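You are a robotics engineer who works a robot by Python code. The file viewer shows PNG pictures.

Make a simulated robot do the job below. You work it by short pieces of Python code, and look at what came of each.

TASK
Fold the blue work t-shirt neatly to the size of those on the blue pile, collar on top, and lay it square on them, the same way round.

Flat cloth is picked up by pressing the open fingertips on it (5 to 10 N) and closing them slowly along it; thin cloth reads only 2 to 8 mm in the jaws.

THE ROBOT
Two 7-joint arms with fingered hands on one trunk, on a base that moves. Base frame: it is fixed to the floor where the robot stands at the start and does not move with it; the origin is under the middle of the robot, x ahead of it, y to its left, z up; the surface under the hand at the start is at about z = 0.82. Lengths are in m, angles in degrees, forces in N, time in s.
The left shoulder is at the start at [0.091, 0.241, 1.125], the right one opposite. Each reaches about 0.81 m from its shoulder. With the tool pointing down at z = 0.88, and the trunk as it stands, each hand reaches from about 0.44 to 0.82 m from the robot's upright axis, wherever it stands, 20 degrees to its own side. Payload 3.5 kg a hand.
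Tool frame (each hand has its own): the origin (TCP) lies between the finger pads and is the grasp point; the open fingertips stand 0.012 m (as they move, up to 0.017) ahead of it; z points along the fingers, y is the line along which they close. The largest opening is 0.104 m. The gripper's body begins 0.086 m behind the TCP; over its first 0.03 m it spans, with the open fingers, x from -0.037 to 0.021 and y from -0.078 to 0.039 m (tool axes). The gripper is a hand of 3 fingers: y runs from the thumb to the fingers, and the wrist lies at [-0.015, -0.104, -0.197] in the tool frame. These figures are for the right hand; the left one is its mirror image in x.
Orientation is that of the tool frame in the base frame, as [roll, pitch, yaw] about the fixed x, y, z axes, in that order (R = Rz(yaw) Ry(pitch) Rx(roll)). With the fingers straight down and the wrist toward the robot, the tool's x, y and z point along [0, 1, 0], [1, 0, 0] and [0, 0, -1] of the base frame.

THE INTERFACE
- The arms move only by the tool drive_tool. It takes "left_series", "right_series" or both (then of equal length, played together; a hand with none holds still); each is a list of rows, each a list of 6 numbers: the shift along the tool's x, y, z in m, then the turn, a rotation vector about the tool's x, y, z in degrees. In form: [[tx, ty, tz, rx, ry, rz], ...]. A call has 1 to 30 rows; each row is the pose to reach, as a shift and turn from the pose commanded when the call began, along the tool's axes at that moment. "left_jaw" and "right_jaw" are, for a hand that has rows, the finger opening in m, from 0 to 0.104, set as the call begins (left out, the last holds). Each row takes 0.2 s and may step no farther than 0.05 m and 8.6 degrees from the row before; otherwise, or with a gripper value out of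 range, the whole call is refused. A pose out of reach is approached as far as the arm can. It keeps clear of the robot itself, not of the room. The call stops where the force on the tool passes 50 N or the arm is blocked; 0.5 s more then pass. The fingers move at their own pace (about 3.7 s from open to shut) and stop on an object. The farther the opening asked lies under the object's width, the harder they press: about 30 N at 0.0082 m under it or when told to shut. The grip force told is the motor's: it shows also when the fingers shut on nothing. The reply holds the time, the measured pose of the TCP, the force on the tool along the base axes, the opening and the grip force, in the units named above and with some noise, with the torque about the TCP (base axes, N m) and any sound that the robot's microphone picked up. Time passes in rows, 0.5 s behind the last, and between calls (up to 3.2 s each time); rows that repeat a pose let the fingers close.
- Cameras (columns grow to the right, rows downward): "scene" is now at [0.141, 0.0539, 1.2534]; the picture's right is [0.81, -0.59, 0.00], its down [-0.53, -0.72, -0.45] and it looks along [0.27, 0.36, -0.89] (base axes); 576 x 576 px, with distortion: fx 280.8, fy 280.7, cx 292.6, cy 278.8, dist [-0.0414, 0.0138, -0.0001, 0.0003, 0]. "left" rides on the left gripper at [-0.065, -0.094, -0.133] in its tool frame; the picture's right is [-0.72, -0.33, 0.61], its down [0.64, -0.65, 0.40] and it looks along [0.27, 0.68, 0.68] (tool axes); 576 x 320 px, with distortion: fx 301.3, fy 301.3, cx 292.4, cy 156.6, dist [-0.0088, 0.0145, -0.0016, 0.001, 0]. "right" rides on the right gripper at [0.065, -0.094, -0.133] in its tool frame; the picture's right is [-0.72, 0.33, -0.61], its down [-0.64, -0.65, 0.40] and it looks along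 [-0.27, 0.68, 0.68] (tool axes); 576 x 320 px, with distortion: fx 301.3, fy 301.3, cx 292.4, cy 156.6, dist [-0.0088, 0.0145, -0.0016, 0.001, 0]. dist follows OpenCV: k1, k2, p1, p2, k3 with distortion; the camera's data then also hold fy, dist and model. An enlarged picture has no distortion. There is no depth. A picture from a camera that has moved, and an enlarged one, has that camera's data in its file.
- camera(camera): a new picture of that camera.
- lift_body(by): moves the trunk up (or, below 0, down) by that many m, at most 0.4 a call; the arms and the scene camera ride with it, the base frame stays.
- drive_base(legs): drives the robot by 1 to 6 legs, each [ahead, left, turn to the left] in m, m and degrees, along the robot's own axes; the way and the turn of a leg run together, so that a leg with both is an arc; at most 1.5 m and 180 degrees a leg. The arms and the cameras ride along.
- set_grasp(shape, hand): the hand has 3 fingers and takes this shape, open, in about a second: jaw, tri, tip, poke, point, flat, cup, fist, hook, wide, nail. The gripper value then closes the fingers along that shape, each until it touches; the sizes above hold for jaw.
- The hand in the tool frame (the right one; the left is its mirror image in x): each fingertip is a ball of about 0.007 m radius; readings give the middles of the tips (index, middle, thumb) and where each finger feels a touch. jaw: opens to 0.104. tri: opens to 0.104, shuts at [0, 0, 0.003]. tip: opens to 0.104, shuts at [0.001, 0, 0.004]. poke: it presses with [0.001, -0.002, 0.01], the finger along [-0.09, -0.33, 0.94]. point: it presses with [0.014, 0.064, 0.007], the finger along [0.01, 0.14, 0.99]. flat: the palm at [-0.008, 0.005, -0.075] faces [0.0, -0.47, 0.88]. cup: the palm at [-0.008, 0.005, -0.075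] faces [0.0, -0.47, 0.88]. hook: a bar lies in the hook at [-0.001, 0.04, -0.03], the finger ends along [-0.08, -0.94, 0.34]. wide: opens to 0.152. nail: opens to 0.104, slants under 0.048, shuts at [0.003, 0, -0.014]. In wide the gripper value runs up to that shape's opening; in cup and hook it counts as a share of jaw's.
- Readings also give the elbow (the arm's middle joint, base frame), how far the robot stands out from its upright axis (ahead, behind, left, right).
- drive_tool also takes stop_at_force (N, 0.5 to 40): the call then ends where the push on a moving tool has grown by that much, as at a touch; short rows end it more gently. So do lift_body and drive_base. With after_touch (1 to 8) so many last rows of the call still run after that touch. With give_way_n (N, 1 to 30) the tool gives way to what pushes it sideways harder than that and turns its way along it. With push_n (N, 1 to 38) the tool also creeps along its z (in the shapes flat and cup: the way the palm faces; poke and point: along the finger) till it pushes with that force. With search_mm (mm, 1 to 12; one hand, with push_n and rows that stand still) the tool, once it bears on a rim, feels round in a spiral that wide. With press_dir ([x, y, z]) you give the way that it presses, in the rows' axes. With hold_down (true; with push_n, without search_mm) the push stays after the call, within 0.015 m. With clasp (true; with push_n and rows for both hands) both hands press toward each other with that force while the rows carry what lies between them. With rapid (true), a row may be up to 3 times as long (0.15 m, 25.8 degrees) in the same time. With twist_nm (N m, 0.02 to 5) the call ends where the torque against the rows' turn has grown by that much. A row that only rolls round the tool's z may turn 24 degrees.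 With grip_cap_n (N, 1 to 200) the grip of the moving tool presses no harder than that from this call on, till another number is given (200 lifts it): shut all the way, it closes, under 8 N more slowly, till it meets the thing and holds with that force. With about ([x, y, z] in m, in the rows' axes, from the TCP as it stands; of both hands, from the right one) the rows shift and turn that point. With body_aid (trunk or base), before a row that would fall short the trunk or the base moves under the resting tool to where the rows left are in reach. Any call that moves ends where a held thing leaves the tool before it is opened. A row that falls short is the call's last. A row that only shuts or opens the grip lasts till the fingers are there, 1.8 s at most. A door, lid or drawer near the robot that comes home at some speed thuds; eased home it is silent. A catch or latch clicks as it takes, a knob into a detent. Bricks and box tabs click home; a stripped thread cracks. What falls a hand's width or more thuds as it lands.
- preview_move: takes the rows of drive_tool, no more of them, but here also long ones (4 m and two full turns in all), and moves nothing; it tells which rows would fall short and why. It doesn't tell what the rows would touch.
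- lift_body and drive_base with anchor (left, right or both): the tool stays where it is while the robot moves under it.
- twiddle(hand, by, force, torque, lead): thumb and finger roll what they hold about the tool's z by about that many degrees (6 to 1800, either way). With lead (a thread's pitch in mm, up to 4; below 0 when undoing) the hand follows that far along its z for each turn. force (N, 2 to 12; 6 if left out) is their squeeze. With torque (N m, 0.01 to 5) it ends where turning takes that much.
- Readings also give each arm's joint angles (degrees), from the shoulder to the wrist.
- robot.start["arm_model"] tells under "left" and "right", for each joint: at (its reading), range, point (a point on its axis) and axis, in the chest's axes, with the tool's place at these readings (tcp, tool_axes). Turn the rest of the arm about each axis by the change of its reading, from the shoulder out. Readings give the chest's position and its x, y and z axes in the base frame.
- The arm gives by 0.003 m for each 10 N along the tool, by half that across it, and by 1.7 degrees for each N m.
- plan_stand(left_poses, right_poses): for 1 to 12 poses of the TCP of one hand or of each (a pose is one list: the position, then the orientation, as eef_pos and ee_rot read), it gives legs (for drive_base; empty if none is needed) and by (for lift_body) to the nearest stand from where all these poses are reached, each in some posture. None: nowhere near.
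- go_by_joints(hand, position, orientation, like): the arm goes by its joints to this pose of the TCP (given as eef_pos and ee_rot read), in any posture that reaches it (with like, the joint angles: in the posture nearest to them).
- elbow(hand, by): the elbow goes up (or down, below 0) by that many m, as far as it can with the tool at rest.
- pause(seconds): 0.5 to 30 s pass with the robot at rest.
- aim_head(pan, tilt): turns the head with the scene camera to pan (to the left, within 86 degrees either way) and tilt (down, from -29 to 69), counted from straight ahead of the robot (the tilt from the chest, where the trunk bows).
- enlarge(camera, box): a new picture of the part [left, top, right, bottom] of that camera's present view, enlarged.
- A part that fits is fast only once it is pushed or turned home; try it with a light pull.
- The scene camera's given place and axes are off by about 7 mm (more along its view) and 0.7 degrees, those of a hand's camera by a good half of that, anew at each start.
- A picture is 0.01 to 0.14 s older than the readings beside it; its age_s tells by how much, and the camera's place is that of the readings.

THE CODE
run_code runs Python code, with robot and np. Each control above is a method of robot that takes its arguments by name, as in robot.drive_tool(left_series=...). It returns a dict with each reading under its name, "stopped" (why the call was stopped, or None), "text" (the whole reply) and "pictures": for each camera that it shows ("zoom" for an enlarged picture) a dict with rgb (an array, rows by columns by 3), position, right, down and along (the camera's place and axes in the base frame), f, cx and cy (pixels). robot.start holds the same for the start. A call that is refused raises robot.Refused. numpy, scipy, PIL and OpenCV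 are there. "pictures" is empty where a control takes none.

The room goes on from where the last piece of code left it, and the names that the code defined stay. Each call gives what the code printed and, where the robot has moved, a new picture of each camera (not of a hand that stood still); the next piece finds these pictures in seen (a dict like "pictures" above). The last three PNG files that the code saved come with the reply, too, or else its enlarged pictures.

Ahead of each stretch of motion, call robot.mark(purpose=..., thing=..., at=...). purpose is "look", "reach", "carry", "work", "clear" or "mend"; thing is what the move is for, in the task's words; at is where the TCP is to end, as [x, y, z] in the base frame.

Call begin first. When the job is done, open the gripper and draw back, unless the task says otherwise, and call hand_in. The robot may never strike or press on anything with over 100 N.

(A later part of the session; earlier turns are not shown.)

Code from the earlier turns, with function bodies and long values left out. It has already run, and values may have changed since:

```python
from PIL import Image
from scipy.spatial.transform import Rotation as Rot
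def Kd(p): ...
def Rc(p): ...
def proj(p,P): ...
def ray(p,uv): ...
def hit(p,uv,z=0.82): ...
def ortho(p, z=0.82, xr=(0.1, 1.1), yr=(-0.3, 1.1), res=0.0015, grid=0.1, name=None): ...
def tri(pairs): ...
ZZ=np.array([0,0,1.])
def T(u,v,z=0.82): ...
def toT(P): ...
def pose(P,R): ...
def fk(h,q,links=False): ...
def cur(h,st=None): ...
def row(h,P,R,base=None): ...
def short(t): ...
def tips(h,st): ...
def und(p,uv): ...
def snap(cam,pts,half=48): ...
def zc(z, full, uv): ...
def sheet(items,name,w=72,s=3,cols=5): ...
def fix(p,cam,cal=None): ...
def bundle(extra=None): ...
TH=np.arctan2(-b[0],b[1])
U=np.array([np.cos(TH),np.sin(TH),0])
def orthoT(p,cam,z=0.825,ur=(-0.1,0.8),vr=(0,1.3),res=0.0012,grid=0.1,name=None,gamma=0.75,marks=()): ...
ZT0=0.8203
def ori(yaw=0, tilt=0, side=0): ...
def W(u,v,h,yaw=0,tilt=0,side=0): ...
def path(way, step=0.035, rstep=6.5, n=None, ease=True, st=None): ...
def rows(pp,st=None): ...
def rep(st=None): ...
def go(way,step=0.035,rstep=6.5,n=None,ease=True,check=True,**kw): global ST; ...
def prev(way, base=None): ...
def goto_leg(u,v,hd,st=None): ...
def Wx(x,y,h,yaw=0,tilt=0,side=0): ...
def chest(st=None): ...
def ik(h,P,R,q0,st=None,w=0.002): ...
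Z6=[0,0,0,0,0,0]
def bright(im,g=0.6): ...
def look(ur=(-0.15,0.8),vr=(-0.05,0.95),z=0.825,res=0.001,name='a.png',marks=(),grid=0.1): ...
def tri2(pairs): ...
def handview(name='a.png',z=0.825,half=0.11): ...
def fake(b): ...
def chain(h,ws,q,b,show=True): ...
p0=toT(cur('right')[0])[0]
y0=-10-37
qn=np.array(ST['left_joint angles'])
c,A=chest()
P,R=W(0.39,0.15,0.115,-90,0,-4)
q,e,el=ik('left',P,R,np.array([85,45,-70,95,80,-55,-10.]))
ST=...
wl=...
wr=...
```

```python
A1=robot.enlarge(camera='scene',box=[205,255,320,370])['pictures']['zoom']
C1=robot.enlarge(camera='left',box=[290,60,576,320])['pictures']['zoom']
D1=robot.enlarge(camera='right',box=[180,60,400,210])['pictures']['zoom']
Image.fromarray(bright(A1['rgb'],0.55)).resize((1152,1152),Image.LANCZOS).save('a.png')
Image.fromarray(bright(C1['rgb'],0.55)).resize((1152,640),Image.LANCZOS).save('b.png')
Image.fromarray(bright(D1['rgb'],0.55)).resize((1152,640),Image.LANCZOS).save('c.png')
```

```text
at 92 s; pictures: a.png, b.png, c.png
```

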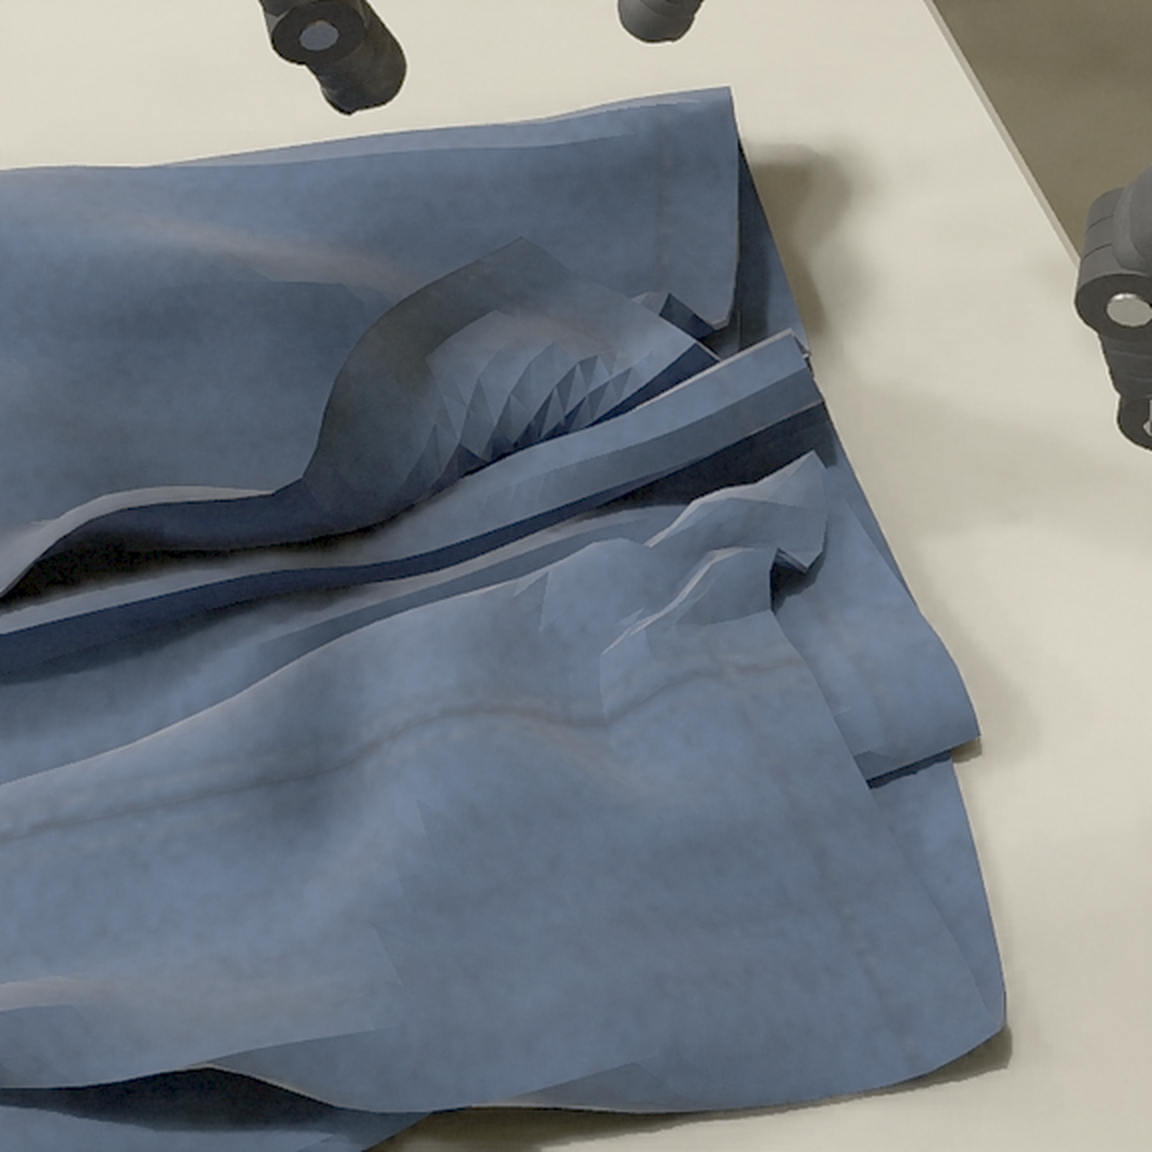

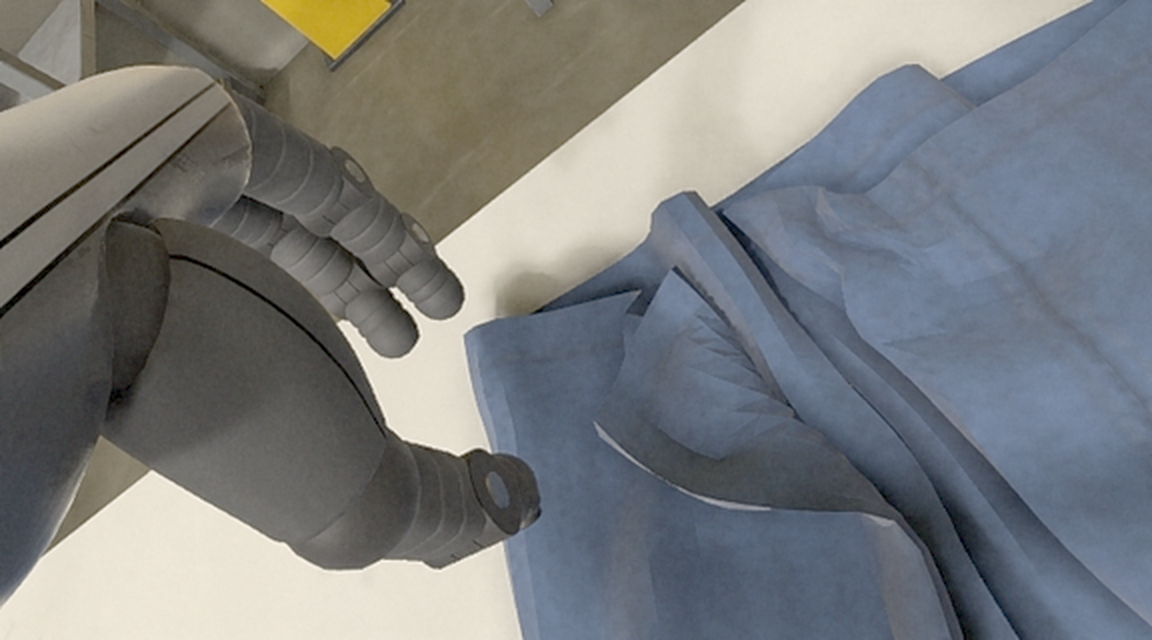

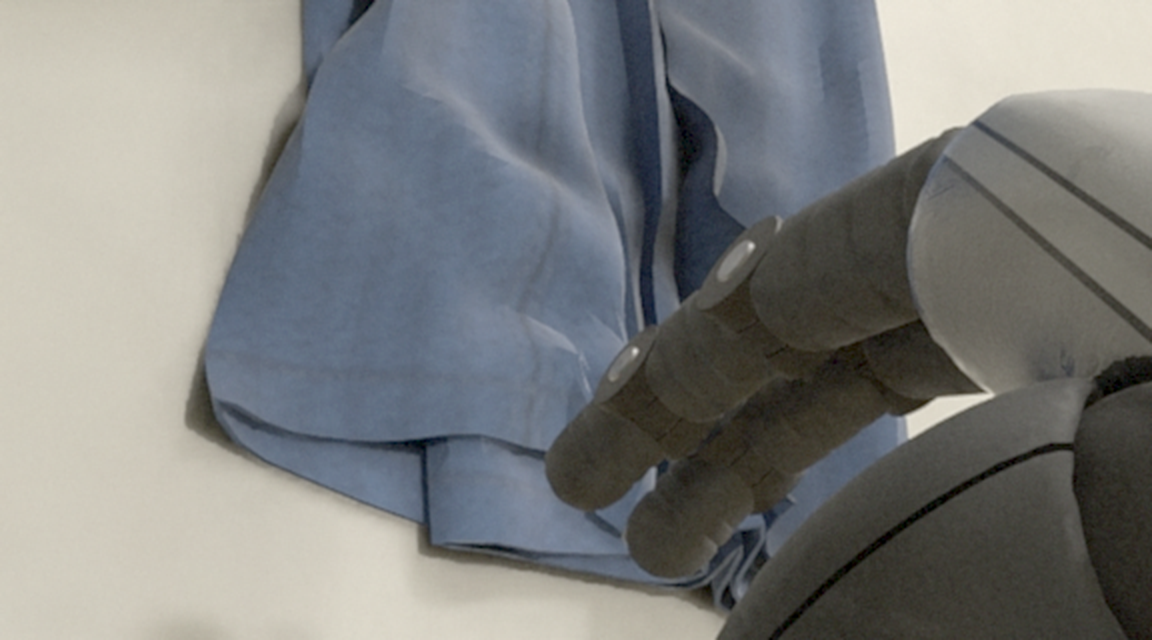

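```python
print('farcorner',tri2([('scene',A1,(365.5,44)),('left',C1,(233.5,166.5))]))
print('dogtip',tri2([('scene',A1,(260,119)),('left',C1,(298,212))]))
print('flapend',tri2([('scene',A1,(362,163)),('left',C1,(320,146))]))
print('pleat',tri2([('scene',A1,(397,166)),('left',C1,(333,101))]))
print('innerfold',tri2([('scene',A1,(490,368)),('right',D1,(216,272))]))
print('outer',tri2([('scene',A1,(502,510)),('right',D1,(108,203))]))
print('hem line (scene, on table)',np.round(toT(hit(fix(A1,'scene'),np.array([(742,160),(800,325),(830,420),(905,590),(950,760),(995,950)])/2,0.8225))[:,:2],3).tolist())
print('far edge (left)',np.round(toT(hit(fix(C1,'left'),np.array([(467,335),(490,450),(520,620)])/2,0.83))[:,:2],3).tolist())
```

```text
farcorner (array([0.317, 0.053, 0.018]), [0.0002, 0.0002])
dogtip (array([0.289, 0.107, 0.025]), [0.0001, 0.0001])
flapend (array([0.261, 0.075, 0.014]), [0.0002, 0.0002])
pleat (array([0.238, 0.069, 0.036]), [0.0004, 0.0004])
innerfold (array([0.163, 0.062, 0.004]), [0.0009, 0.0009])
outer (array([0.109, 0.08 , 0.01 ]), [0.0014, 0.0014])
hem line (scene, on table) [[0.311, 0.054], [0.265, 0.058], [0.241, 0.061], [0.199, 0.062], [0.163, 0.068], [0.126, 0.075]]
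far edge (left) [[0.321, 0.049], [0.33, 0.09], [0.34, 0.138]]
at 92 s; pictures: none, as the robot has not moved
```

```python
robot.mark(purpose='reach',thing='blue work t-shirt (hem corners)',at=list(map(float,T(0.3055,0.08,0.834))))
ok=go({'left':[W(0.304,0.084,0.06,-93,0,2),W(0.3055,0.080,0.038,-95,0,2)],'right':[W(0.17,0.078,0.065,82,0,3),W(0.178,0.089,0.038,85,0,4)]},step=0.025,left_jaw=0.06)
handview()
for h in('left','right'): print(h,np.round(toT(tips(h,ST))-[0,0,ZT0],4).tolist())
```

```text
t 94.3 stopped None base [-0.216  0.27 ] -36.8 chest z 1.1293
  left [0.3054 0.0799 0.0382] F [0.5, 0.0, 0.2] w 0.0592 g 0.0 q [76.1, 48.1, -68.6, 102.5, 79.2, -61.0, -8.9] elbow [0.29 0.45 0.22]
  right [0.1771 0.0889 0.0376] F [0.0, -0.3, 0.5] w 0.058 g 0.0 q [89.4, 8.4, -88.3, 80.2, 112.7, -63.7, -58.5] elbow [-0.06 -0.17  0.24]
   ["left joints allow a turn about the tool's z of: [150.0, -80.0]", "right joints allow a turn about the tool's z of: [190.0, -70.0]"]
left [[0.2965, 0.0437, 0.0325], [0.3133, 0.0427, 0.0327], [0.3092, 0.1181, 0.037]]
right [[0.1743, 0.1265, 0.0359], [0.1915, 0.1248, 0.0362], [0.1732, 0.0511, 0.0323]]
at 94 s; pictures: scene, right, left, a.png
```

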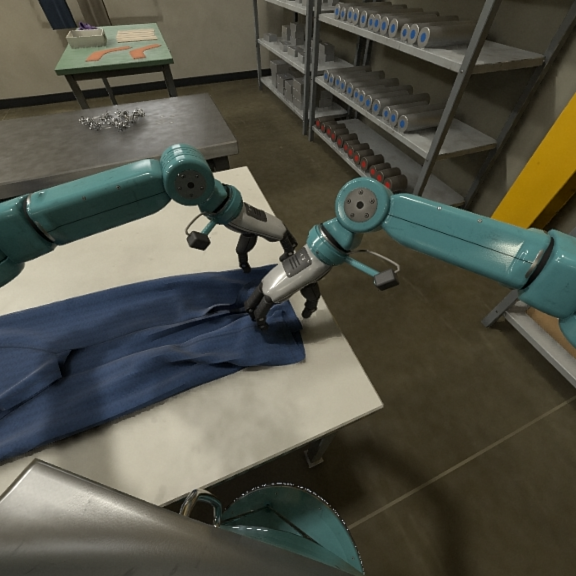

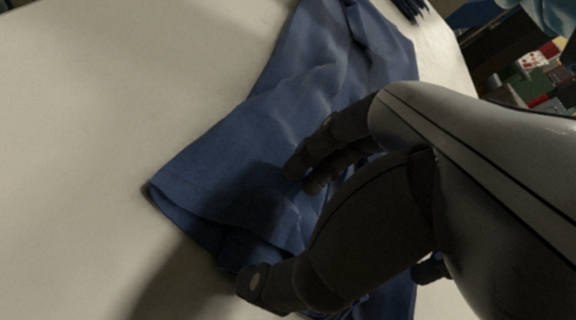

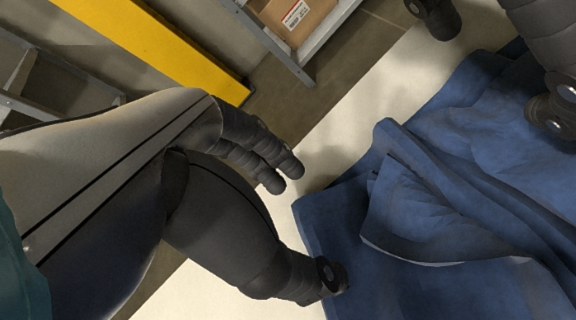

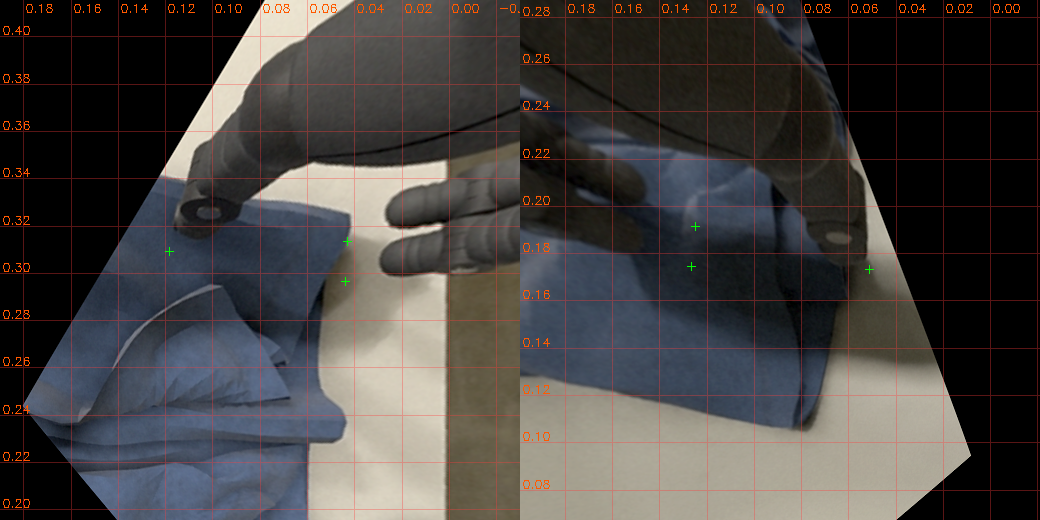

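```python
ST=robot.drive_tool(left_series=[Z6]*10,right_series=[Z6]*10,push_n=7); rep()
for h in('left','right'):
    p,R=cur(h); F=R.inv().apply(ST[h+'_ft_force']); M=R.inv().apply(ST[h+'_torque'])
    print(h,np.round(toT(tips(h,ST))-[0,0,ZT0],4).tolist(),'F tool',np.round(F,1),'M tool',np.round(M,2),'cop y',round(M[0]/F[2],3))
```

```text
t 96.9 stopped None base [-0.216  0.27 ] -36.8 chest z 1.1293
  left [0.3059 0.0803 0.0145] F [0.7, -0.3, 7.2] w 0.0589 g 0.0 q [73.3, 47.7, -69.1, 100.9, 78.0, -58.2, -10.6] elbow [0.28 0.45 0.21]
  right [0.177  0.091  0.0135] F [0.2, -0.3, 6.7] w 0.0586 g 0.0 q [86.8, 7.6, -89.2, 78.4, 111.0, -62.8, -60.5] elbow [-0.06 -0.16  0.23]
   ['left_mean force: [0.39, -0.4, 1.86]', 'left_touch: [[-0.0105, 0.0398, 0.0123], [0.0094, 0.0355, 0.0112], -]', 'right_mean force: [0.31, -0.12, 1.53]', 'right_touch: [-, -, [0.0039, -0.0428, 0.011]]', "left joints allow a turn about the tool's z of: [150.0, -80.0]", "right joints allow a turn about the tool's z of: [190.0, -70.0]"]
left [[0.2969, 0.0454, 0.0091], [0.3137, 0.0431, 0.0091], [0.3098, 0.1194, 0.0137]] F tool [ 0.7  0.1 -7.2] M tool [-0.03 -0.07  0.07] cop y 0.004
right [[0.174, 0.1285, 0.0117], [0.1911, 0.1269, 0.0121], [0.1734, 0.0531, 0.0082]] F tool [-0.1  0.1 -6.7] M tool [0.2  0.02 0.02] cop y -0.03
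at 97 s; pictures: scene, right, left
```

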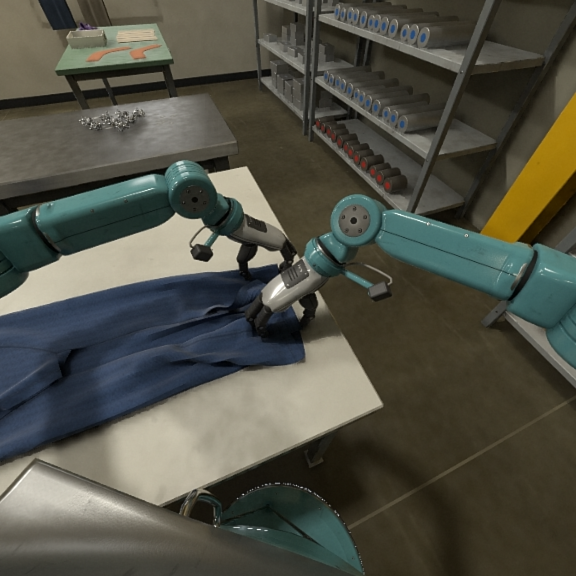

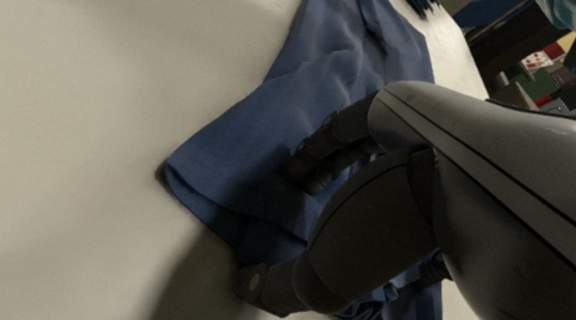

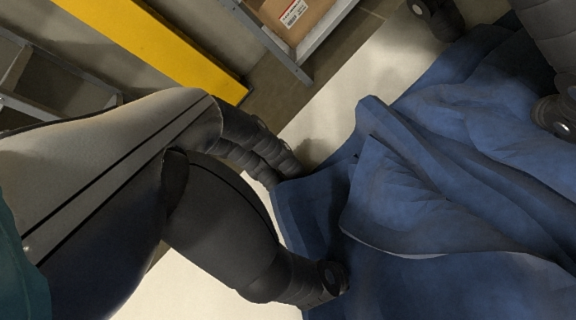

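```python
robot.mark(purpose='work',thing='blue work t-shirt (pinch the hem)',at=list(map(float,T(0.3055,0.08,0.834))))
def closing(h,extra,n=11,dz=0.001):
    p,R=cur(h); out=[]
    for i in range(1,n+1):
        s=min(1,i/(n-1)); Rn=Rot.from_rotvec(U*np.radians(extra*s**2))*R
        out.append(row(h,p-ZZ*dz*s,Rn))
    return out
ST=robot.drive_tool(left_series=closing('left',6),right_series=closing('right',5),push_n=7,left_jaw=0.0,right_jaw=0.0); rep()
print(ST['left_fingertips'],ST['right_fingertips'])
a=robot.enlarge(camera='left',box=[220,120,480,320])['pictures']['zoom']
b=robot.enlarge(camera='right',box=[140,120,400,320])['pictures']['zoom']
Image.fromarray(bright(np.hstack([a['rgb'],b['rgb']]),0.5)).save('b.png')
A1=robot.enlarge(camera='scene',box=[205,250,330,375])['pictures']['zoom']; Image.fromarray(bright(A1['rgb'],0.55)).save('a.png')
```

```text
t 99.6 stopped None base [-0.216  0.27 ] -36.8 chest z 1.1293
  left [0.3055 0.0803 0.0135] F [-0.2, 0.5, 5.9] w 0.0 g 29.8 q [76.5, 44.0, -70.9, 97.8, 77.4, -65.1, -8.4] elbow [0.29 0.43 0.21]
  right [0.1776 0.0904 0.0154] F [-0.4, -1.6, 8.5] w 0.0 g 15.7 q [84.0, 9.0, -86.3, 77.2, 113.8, -63.2, -64.4] elbow [-0.07 -0.16  0.22]
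   ['right_touch: [-, -, [0.0039, -0.0239, 0.0126]]', "left joints allow a turn about the tool's z of: [110.0, -70.0]", "right joints allow a turn about the tool's z of: [40.0, -70.0]"]
[[-0.006, 0.0001, 0.0029], [0.011, 0.002, 0.0037], [0.001, -0.0179, 0.003]] [[0.0062, 0.0, 0.0031], [-0.0114, 0.0028, 0.0044], [-0.001, -0.0187, 0.0042]]
at 100 s; pictures: scene, right, left, b.png, a.png
```

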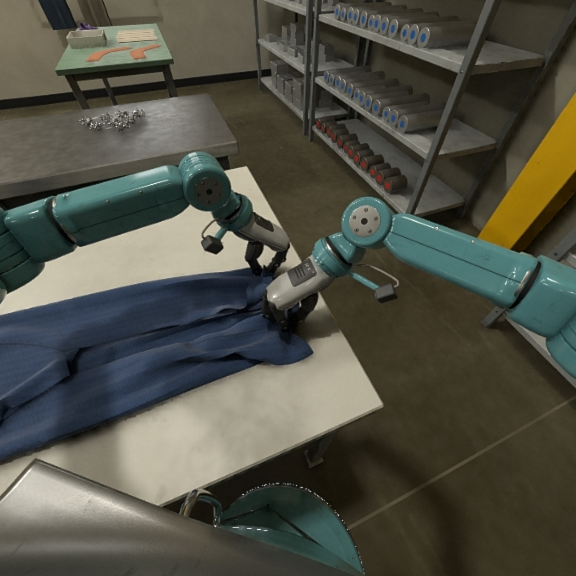

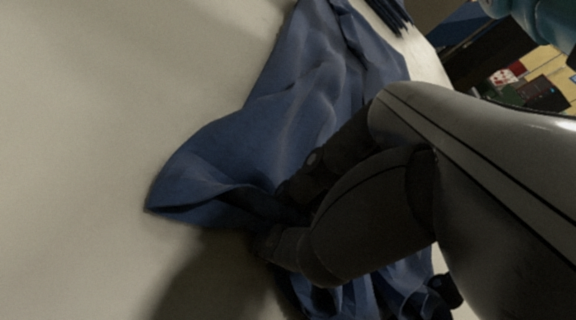

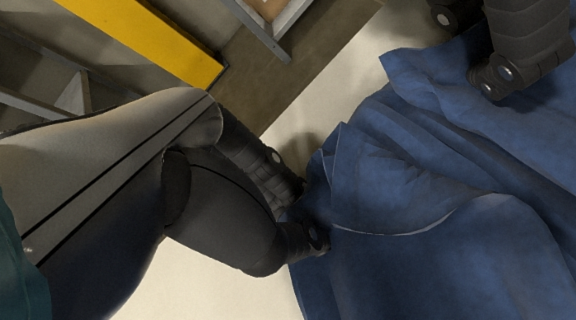

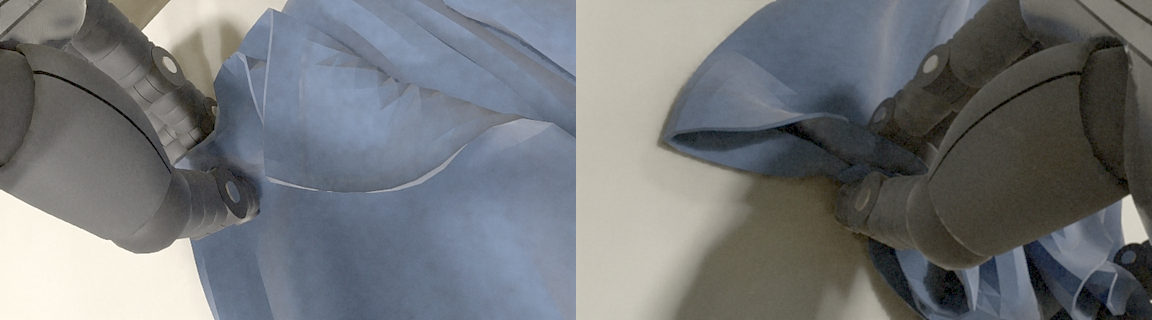

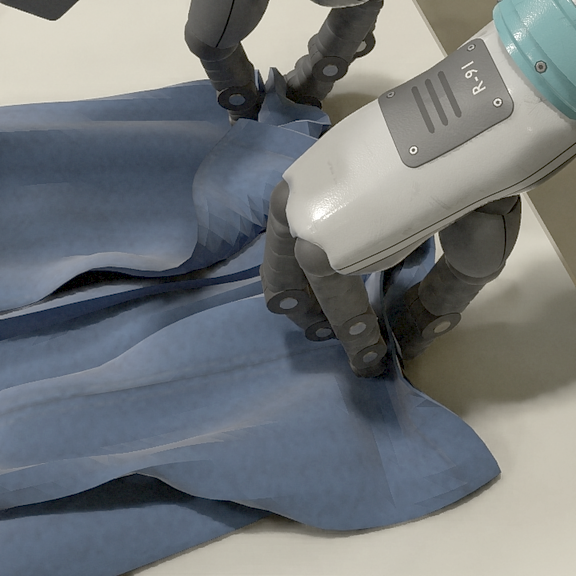

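```python
robot.mark(purpose='work',thing='blue work t-shirt (lift and spread the hem, fold it to the collar)',at=list(map(float,T(0.37,0.66,0.86))))
ok=go({'left':[W(0.312,0.081,0.03,-94,0,8),W(0.35,0.088,0.06,-90,0,8),W(0.367,0.10,0.09,-88,0,8)],'right':[W(0.178,0.088,0.03,85,0,9),W(0.182,0.093,0.06,85,0,9),W(0.184,0.105,0.09,85,0,9)]},step=0.016)
print(ST['left_fingertips'],ST['right_fingertips'])
A1=robot.enlarge(camera='scene',box=[150,190,350,390])['pictures']['zoom']; Image.fromarray(bright(A1['rgb'],0.55)).resize((900,900),Image.LANCZOS).save('b.png')
a=robot.camera(camera='left')['pictures']['left']; b=robot.camera(camera='right')['pictures']['right']
Image.fromarray(bright(np.hstack([a['rgb'],b['rgb']]),0.5)).save('c.png')
zz=look(ur=(0.0,0.55),vr=(-0.05,0.85),z=0.83)
```

```text
t 102.5 stopped None base [-0.216  0.27 ] -36.8 chest z 1.1289
  left [0.3663 0.1011 0.0869] F [-3.5, -1.5, -1.4] w 0.0 g 29.9 q [83.6, 47.0, -65.6, 92.3, 83.4, -72.7, -10.5] elbow [0.3  0.44 0.25]
  right [0.1845 0.105  0.0873] F [4.2, 0.2, 0.1] w 0.0 g 30.1 q [90.9, 7.6, -82.9, 79.7, 117.0, -66.1, -58.1] elbow [-0.05 -0.16  0.25]
   ["left joints allow a turn about the tool's z of: [80.0, -190.0]", "right joints allow a turn about the tool's z of: [200.0, -70.0]"]
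[[-0.0068, 0.0022, 0.0038], [0.0101, 0.0011, 0.0037], [-0.0002, -0.0147, 0.0031]] [[0.0062, 0.0, 0.0031], [-0.0116, 0.0014, 0.0047], [-0.0004, -0.0156, 0.0031]]
at 103 s; pictures: scene, right, left, b.png, c.png, a.png
```

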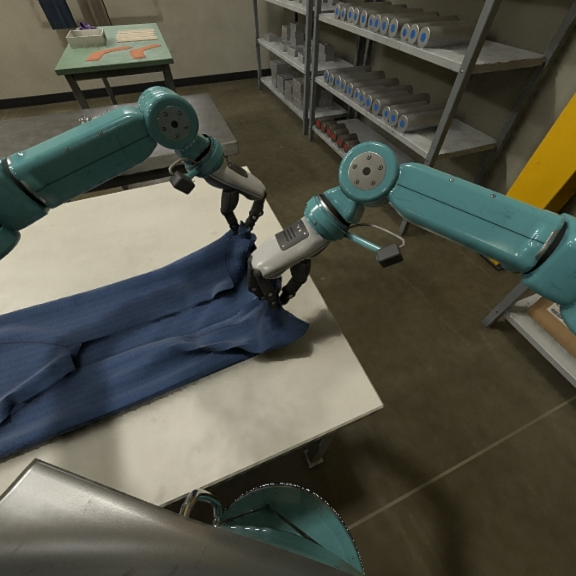

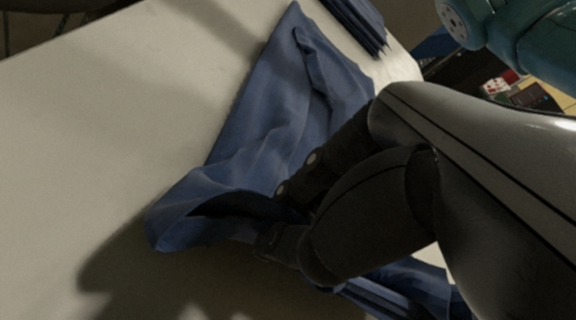

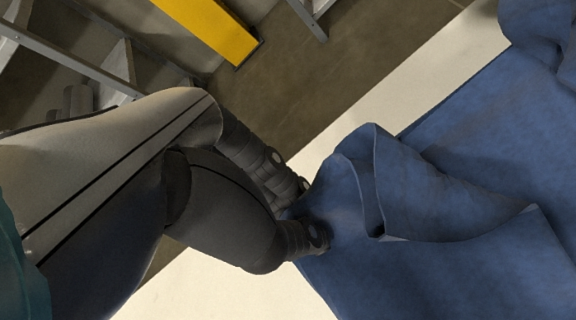

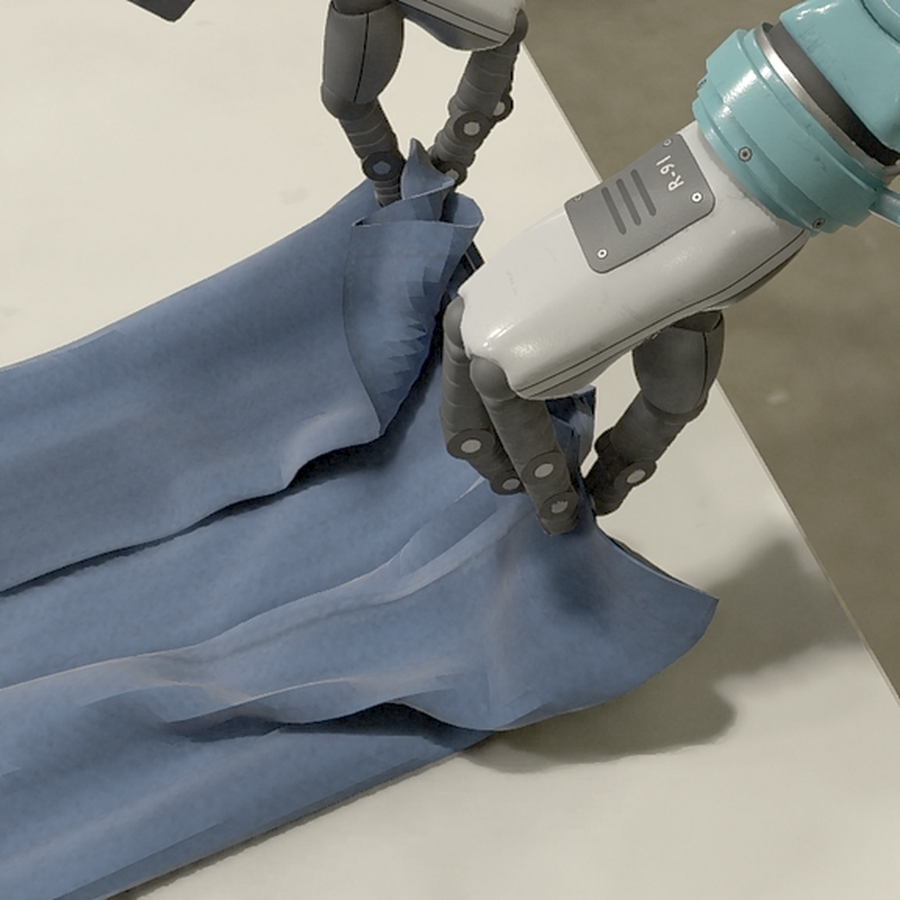

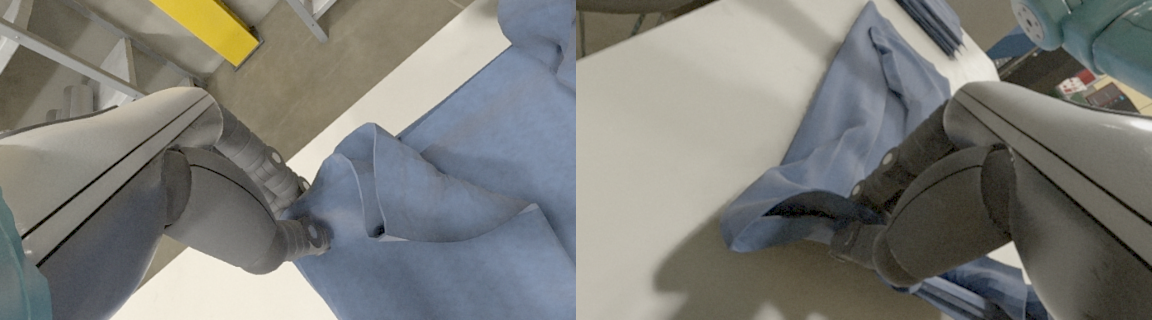

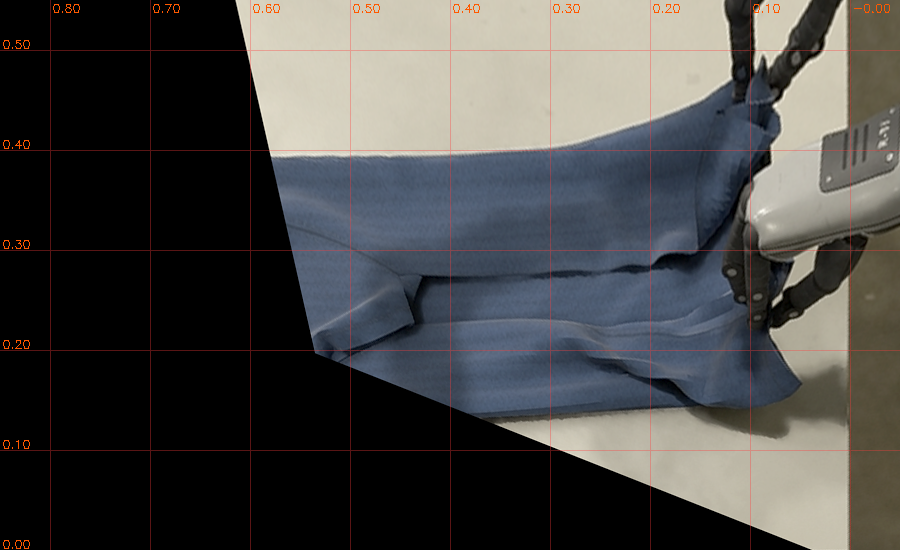

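```python
ok=go({'left':[W(0.366,0.125,0.135,-88,0,7),W(0.367,0.17,0.178,-88,0,4)],'right':[W(0.188,0.128,0.135,85,0,7),W(0.19,0.172,0.178,85,0,4)]},step=0.025)
if ok:
    b=toT(np.r_[ST['robot x, y, heading'][:2],0])[0]; hd=ST['robot x, y, heading'][2]-np.degrees(TH)
    ST=robot.drive_base(legs=[goto_leg(b[0],b[1]+0.385,hd)]); rep()
    ST=robot.aim_head(pan=22,tilt=52)
    zz=look(ur=(0.0,0.55),vr=(0.2,1.0),z=0.83)
```

```text
t 104.5 stopped None base [-0.216  0.27 ] -36.8 chest z 1.1288
  left [0.3665 0.1694 0.1788] F [-2.2, -0.9, -0.7] w 0.0 g 30.2 q [89.2, 60.1, -58.8, 101.8, 93.6, -78.8, -10.8] elbow [0.29 0.51 0.28]
  right [0.1897 0.172  0.1766] F [2.7, 0.1, -0.7] w 0.0 g 29.7 q [106.1, -3.2, -84.0, 77.3, 121.7, -66.4, -45.0] elbow [-0.02 -0.12  0.33]
   ["left joints allow a turn about the tool's z of: [140.0, -200.0]", "right joints allow a turn about the tool's z of: [140.0, -40.0]"]
t 107.3 stopped None base [-0.222  0.652] -36.9 chest z 1.1288
  left [0.3643 0.5569 0.1781] F [-2.1, -0.9, -0.1] w 0.0 g 30.0 q [89.1, 60.1, -58.8, 101.8, 93.6, -78.8, -10.9] elbow [0.28 0.89 0.28]
  right [0.1873 0.559  0.1768] F [2.5, 0.0, 0.1] w 0.0 g 30.1 q [106.1, -3.1, -83.9, 77.4, 121.7, -66.4, -45.0] elbow [-0.02  0.27  0.33]
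at 109 s; pictures: scene, right, left, a.png
```

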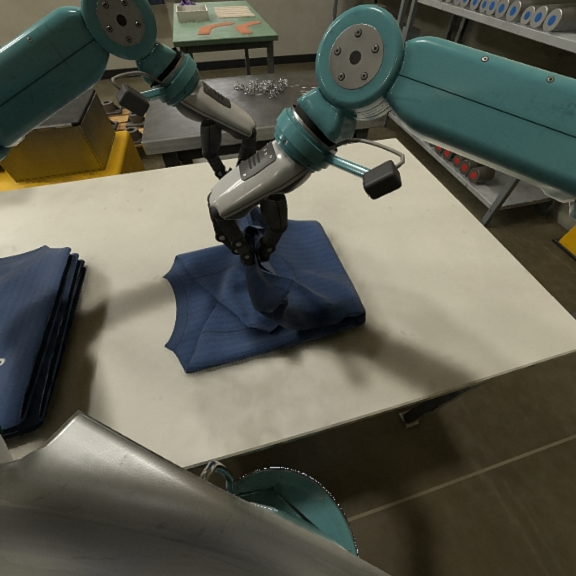

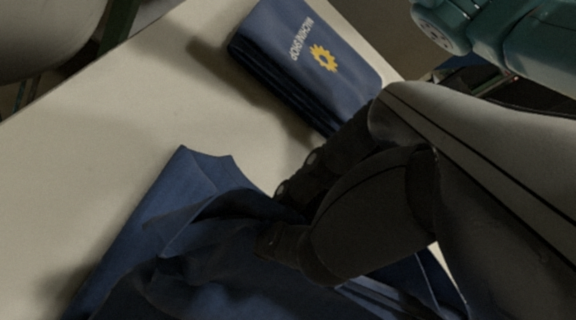

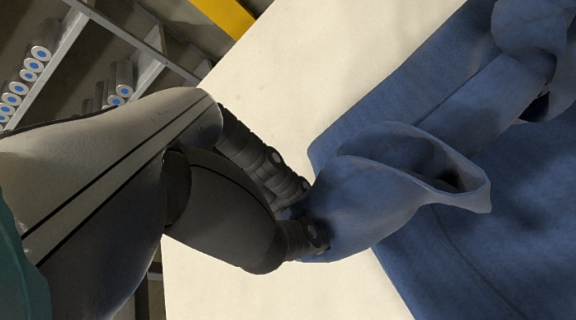

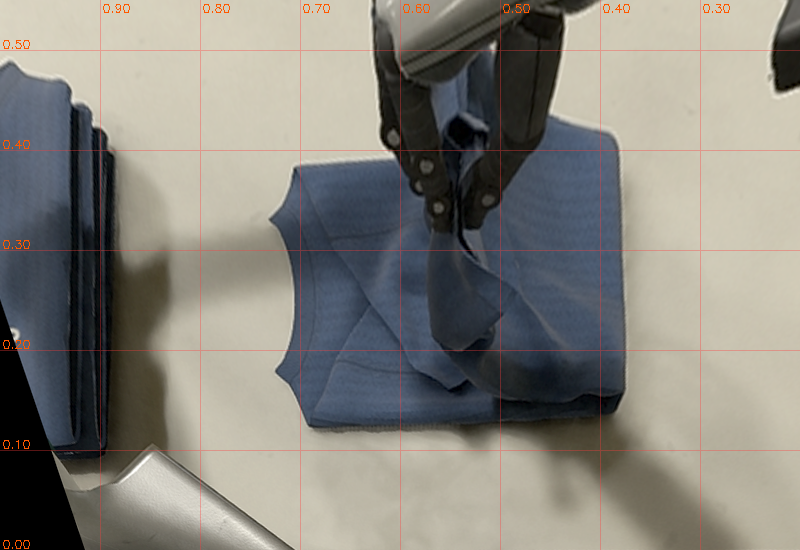

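```python
ok=go({'left':[W(0.366,0.595,0.125,-87,0,0),W(0.367,0.615,0.08,-86,0,-4),W(0.367,0.621,0.046,-86,0,-6)],'right':[W(0.189,0.591,0.125,85,0,0),W(0.19,0.608,0.08,85,0,-4),W(0.19,0.613,0.046,85,0,-6)]},step=0.02)
A1=robot.enlarge(camera='scene',box=[150,180,380,410])['pictures']['zoom']; Image.fromarray(bright(A1['rgb'],0.55)).resize((900,900),Image.LANCZOS).save('b.png')
a=robot.camera(camera='left')['pictures']['left']; b=robot.camera(camera='right')['pictures']['right']
Image.fromarray(bright(np.hstack([a['rgb'],b['rgb']]),0.5)).save('c.png')
zz=look(ur=(0.0,0.55),vr=(0.25,0.85),z=0.835,res=0.0008,grid=0.05)
```

```text
t 114.8 stopped None base [-0.222  0.652] -36.9 chest z 1.1279
  left [0.3671 0.6213 0.0458] F [-2.0, -1.0, 0.6] w 0.0 g 30.1 q [63.4, 78.9, -60.9, 108.5, 101.2, -45.3, -30.2] elbow [0.23 0.98 0.26]
  right [0.19   0.6135 0.0465] F [2.7, 1.0, 0.0] w 0.0 g 30.2 q [95.0, -15.6, -92.8, 72.2, 103.0, -61.5, -38.9] elbow [0.   0.33 0.27]
   ["left joints allow a turn about the tool's z of: [160.0, -170.0]", "right joints allow a turn about the tool's z of: [90.0, -20.0]"]
at 116 s; pictures: scene, right, left, b.png, c.png, a.png
```

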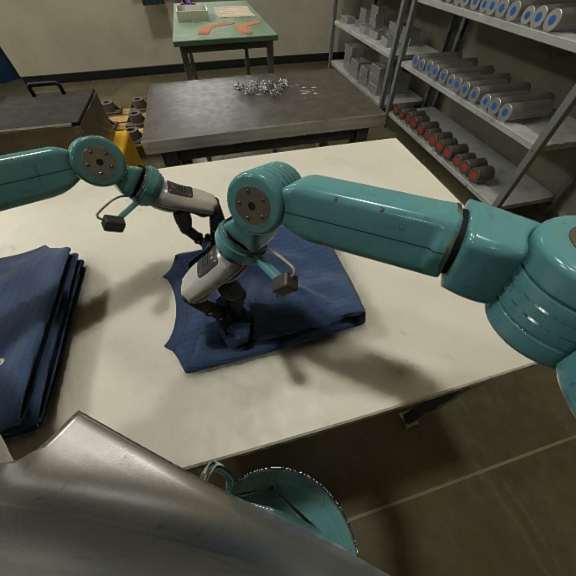

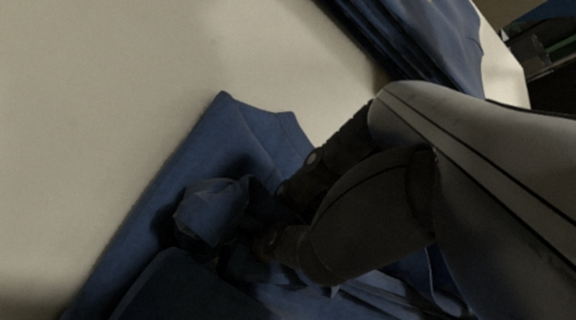

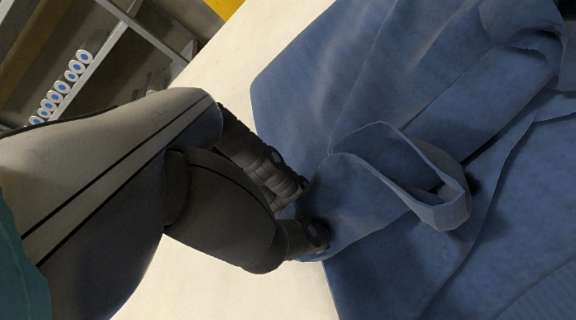

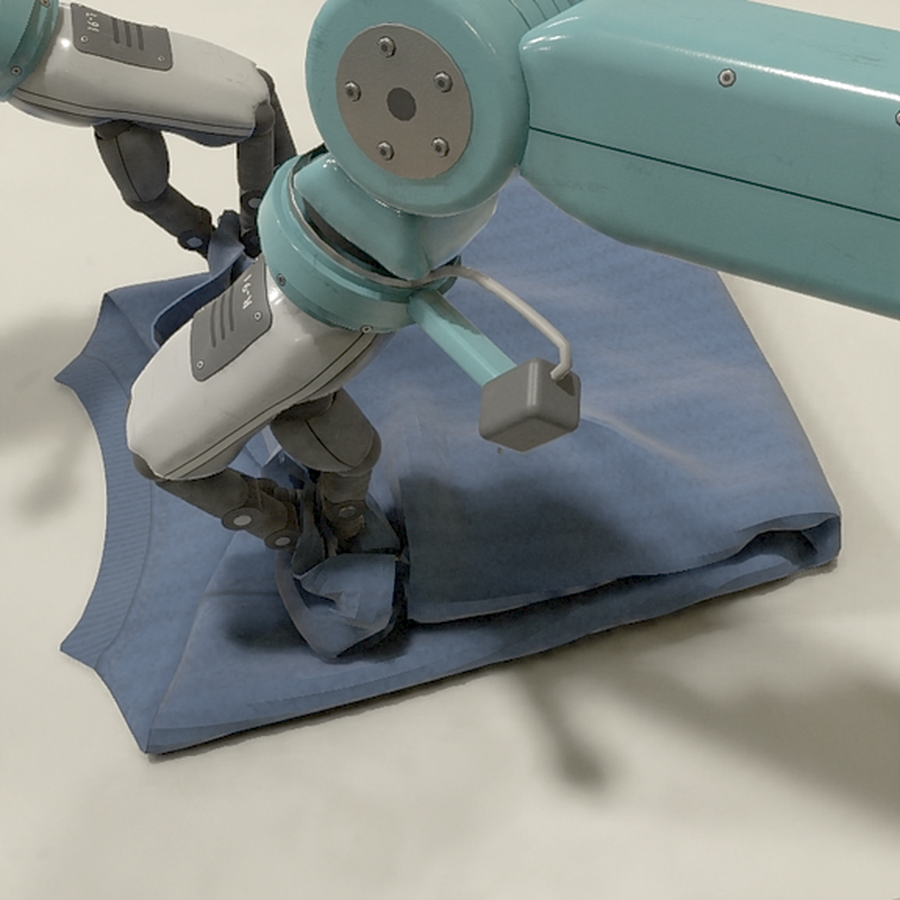

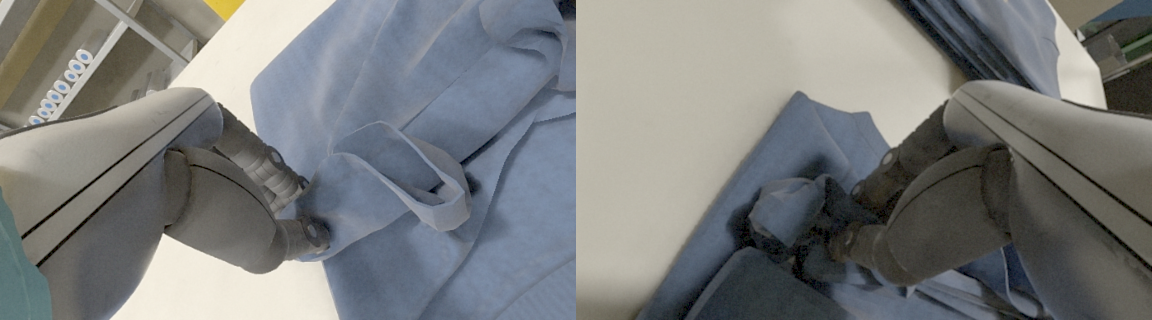

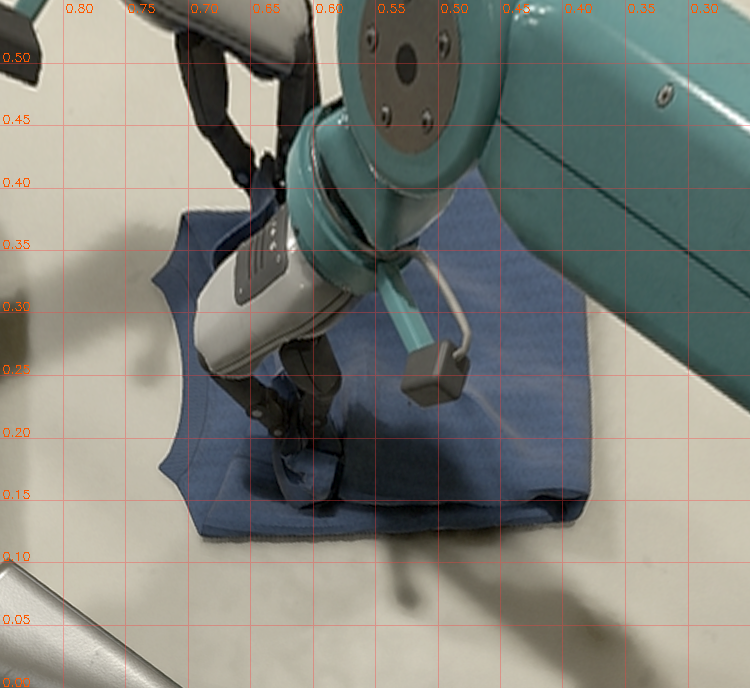

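```python
ok=go({'left':[W(0.363,0.63,0.052,-86,0,-10),W(0.359,0.636,0.047,-86,0,-14)],'right':[W(0.186,0.626,0.053,85,0,-6),W(0.183,0.634,0.047,85,0,-8)]},step=0.008,rstep=3)
A1=robot.enlarge(camera='scene',box=[150,180,380,410])['pictures']['zoom']; Image.fromarray(bright(A1['rgb'],0.55)).resize((900,900),Image.LANCZOS).save('b.png')
a=robot.camera(camera='left')['pictures']['left']; b=robot.camera(camera='right')['pictures']['right']
Image.fromarray(bright(np.hstack([a['rgb'],b['rgb']]),0.5)).save('c.png')
zz=look(ur=(0.0,0.55),vr=(0.25,0.85),z=0.835,res=0.0008,grid=0.05)
```

```text
t 118.6 stopped None base [-0.222  0.652] -36.9 chest z 1.1291
  left [0.3587 0.6358 0.0477] F [-1.3, -0.9, 0.4] w 0.0 g 29.6 q [56.7, 85.6, -60.7, 110.0, 118.5, -34.3, -47.2] elbow [0.21 1.01 0.28]
  right [0.1832 0.6338 0.0469] F [2.5, 0.4, -0.7] w 0.0 g 30.0 q [94.9, -19.1, -92.9, 71.9, 100.0, -62.5, -34.9] elbow [0.   0.35 0.27]
   ["left joints allow a turn about the tool's z of: [160.0, -10.0]", "right joints allow a turn about the tool's z of: [80.0, -10.0]"]
at 119 s; pictures: scene, right, left, b.png, c.png, a.png
```

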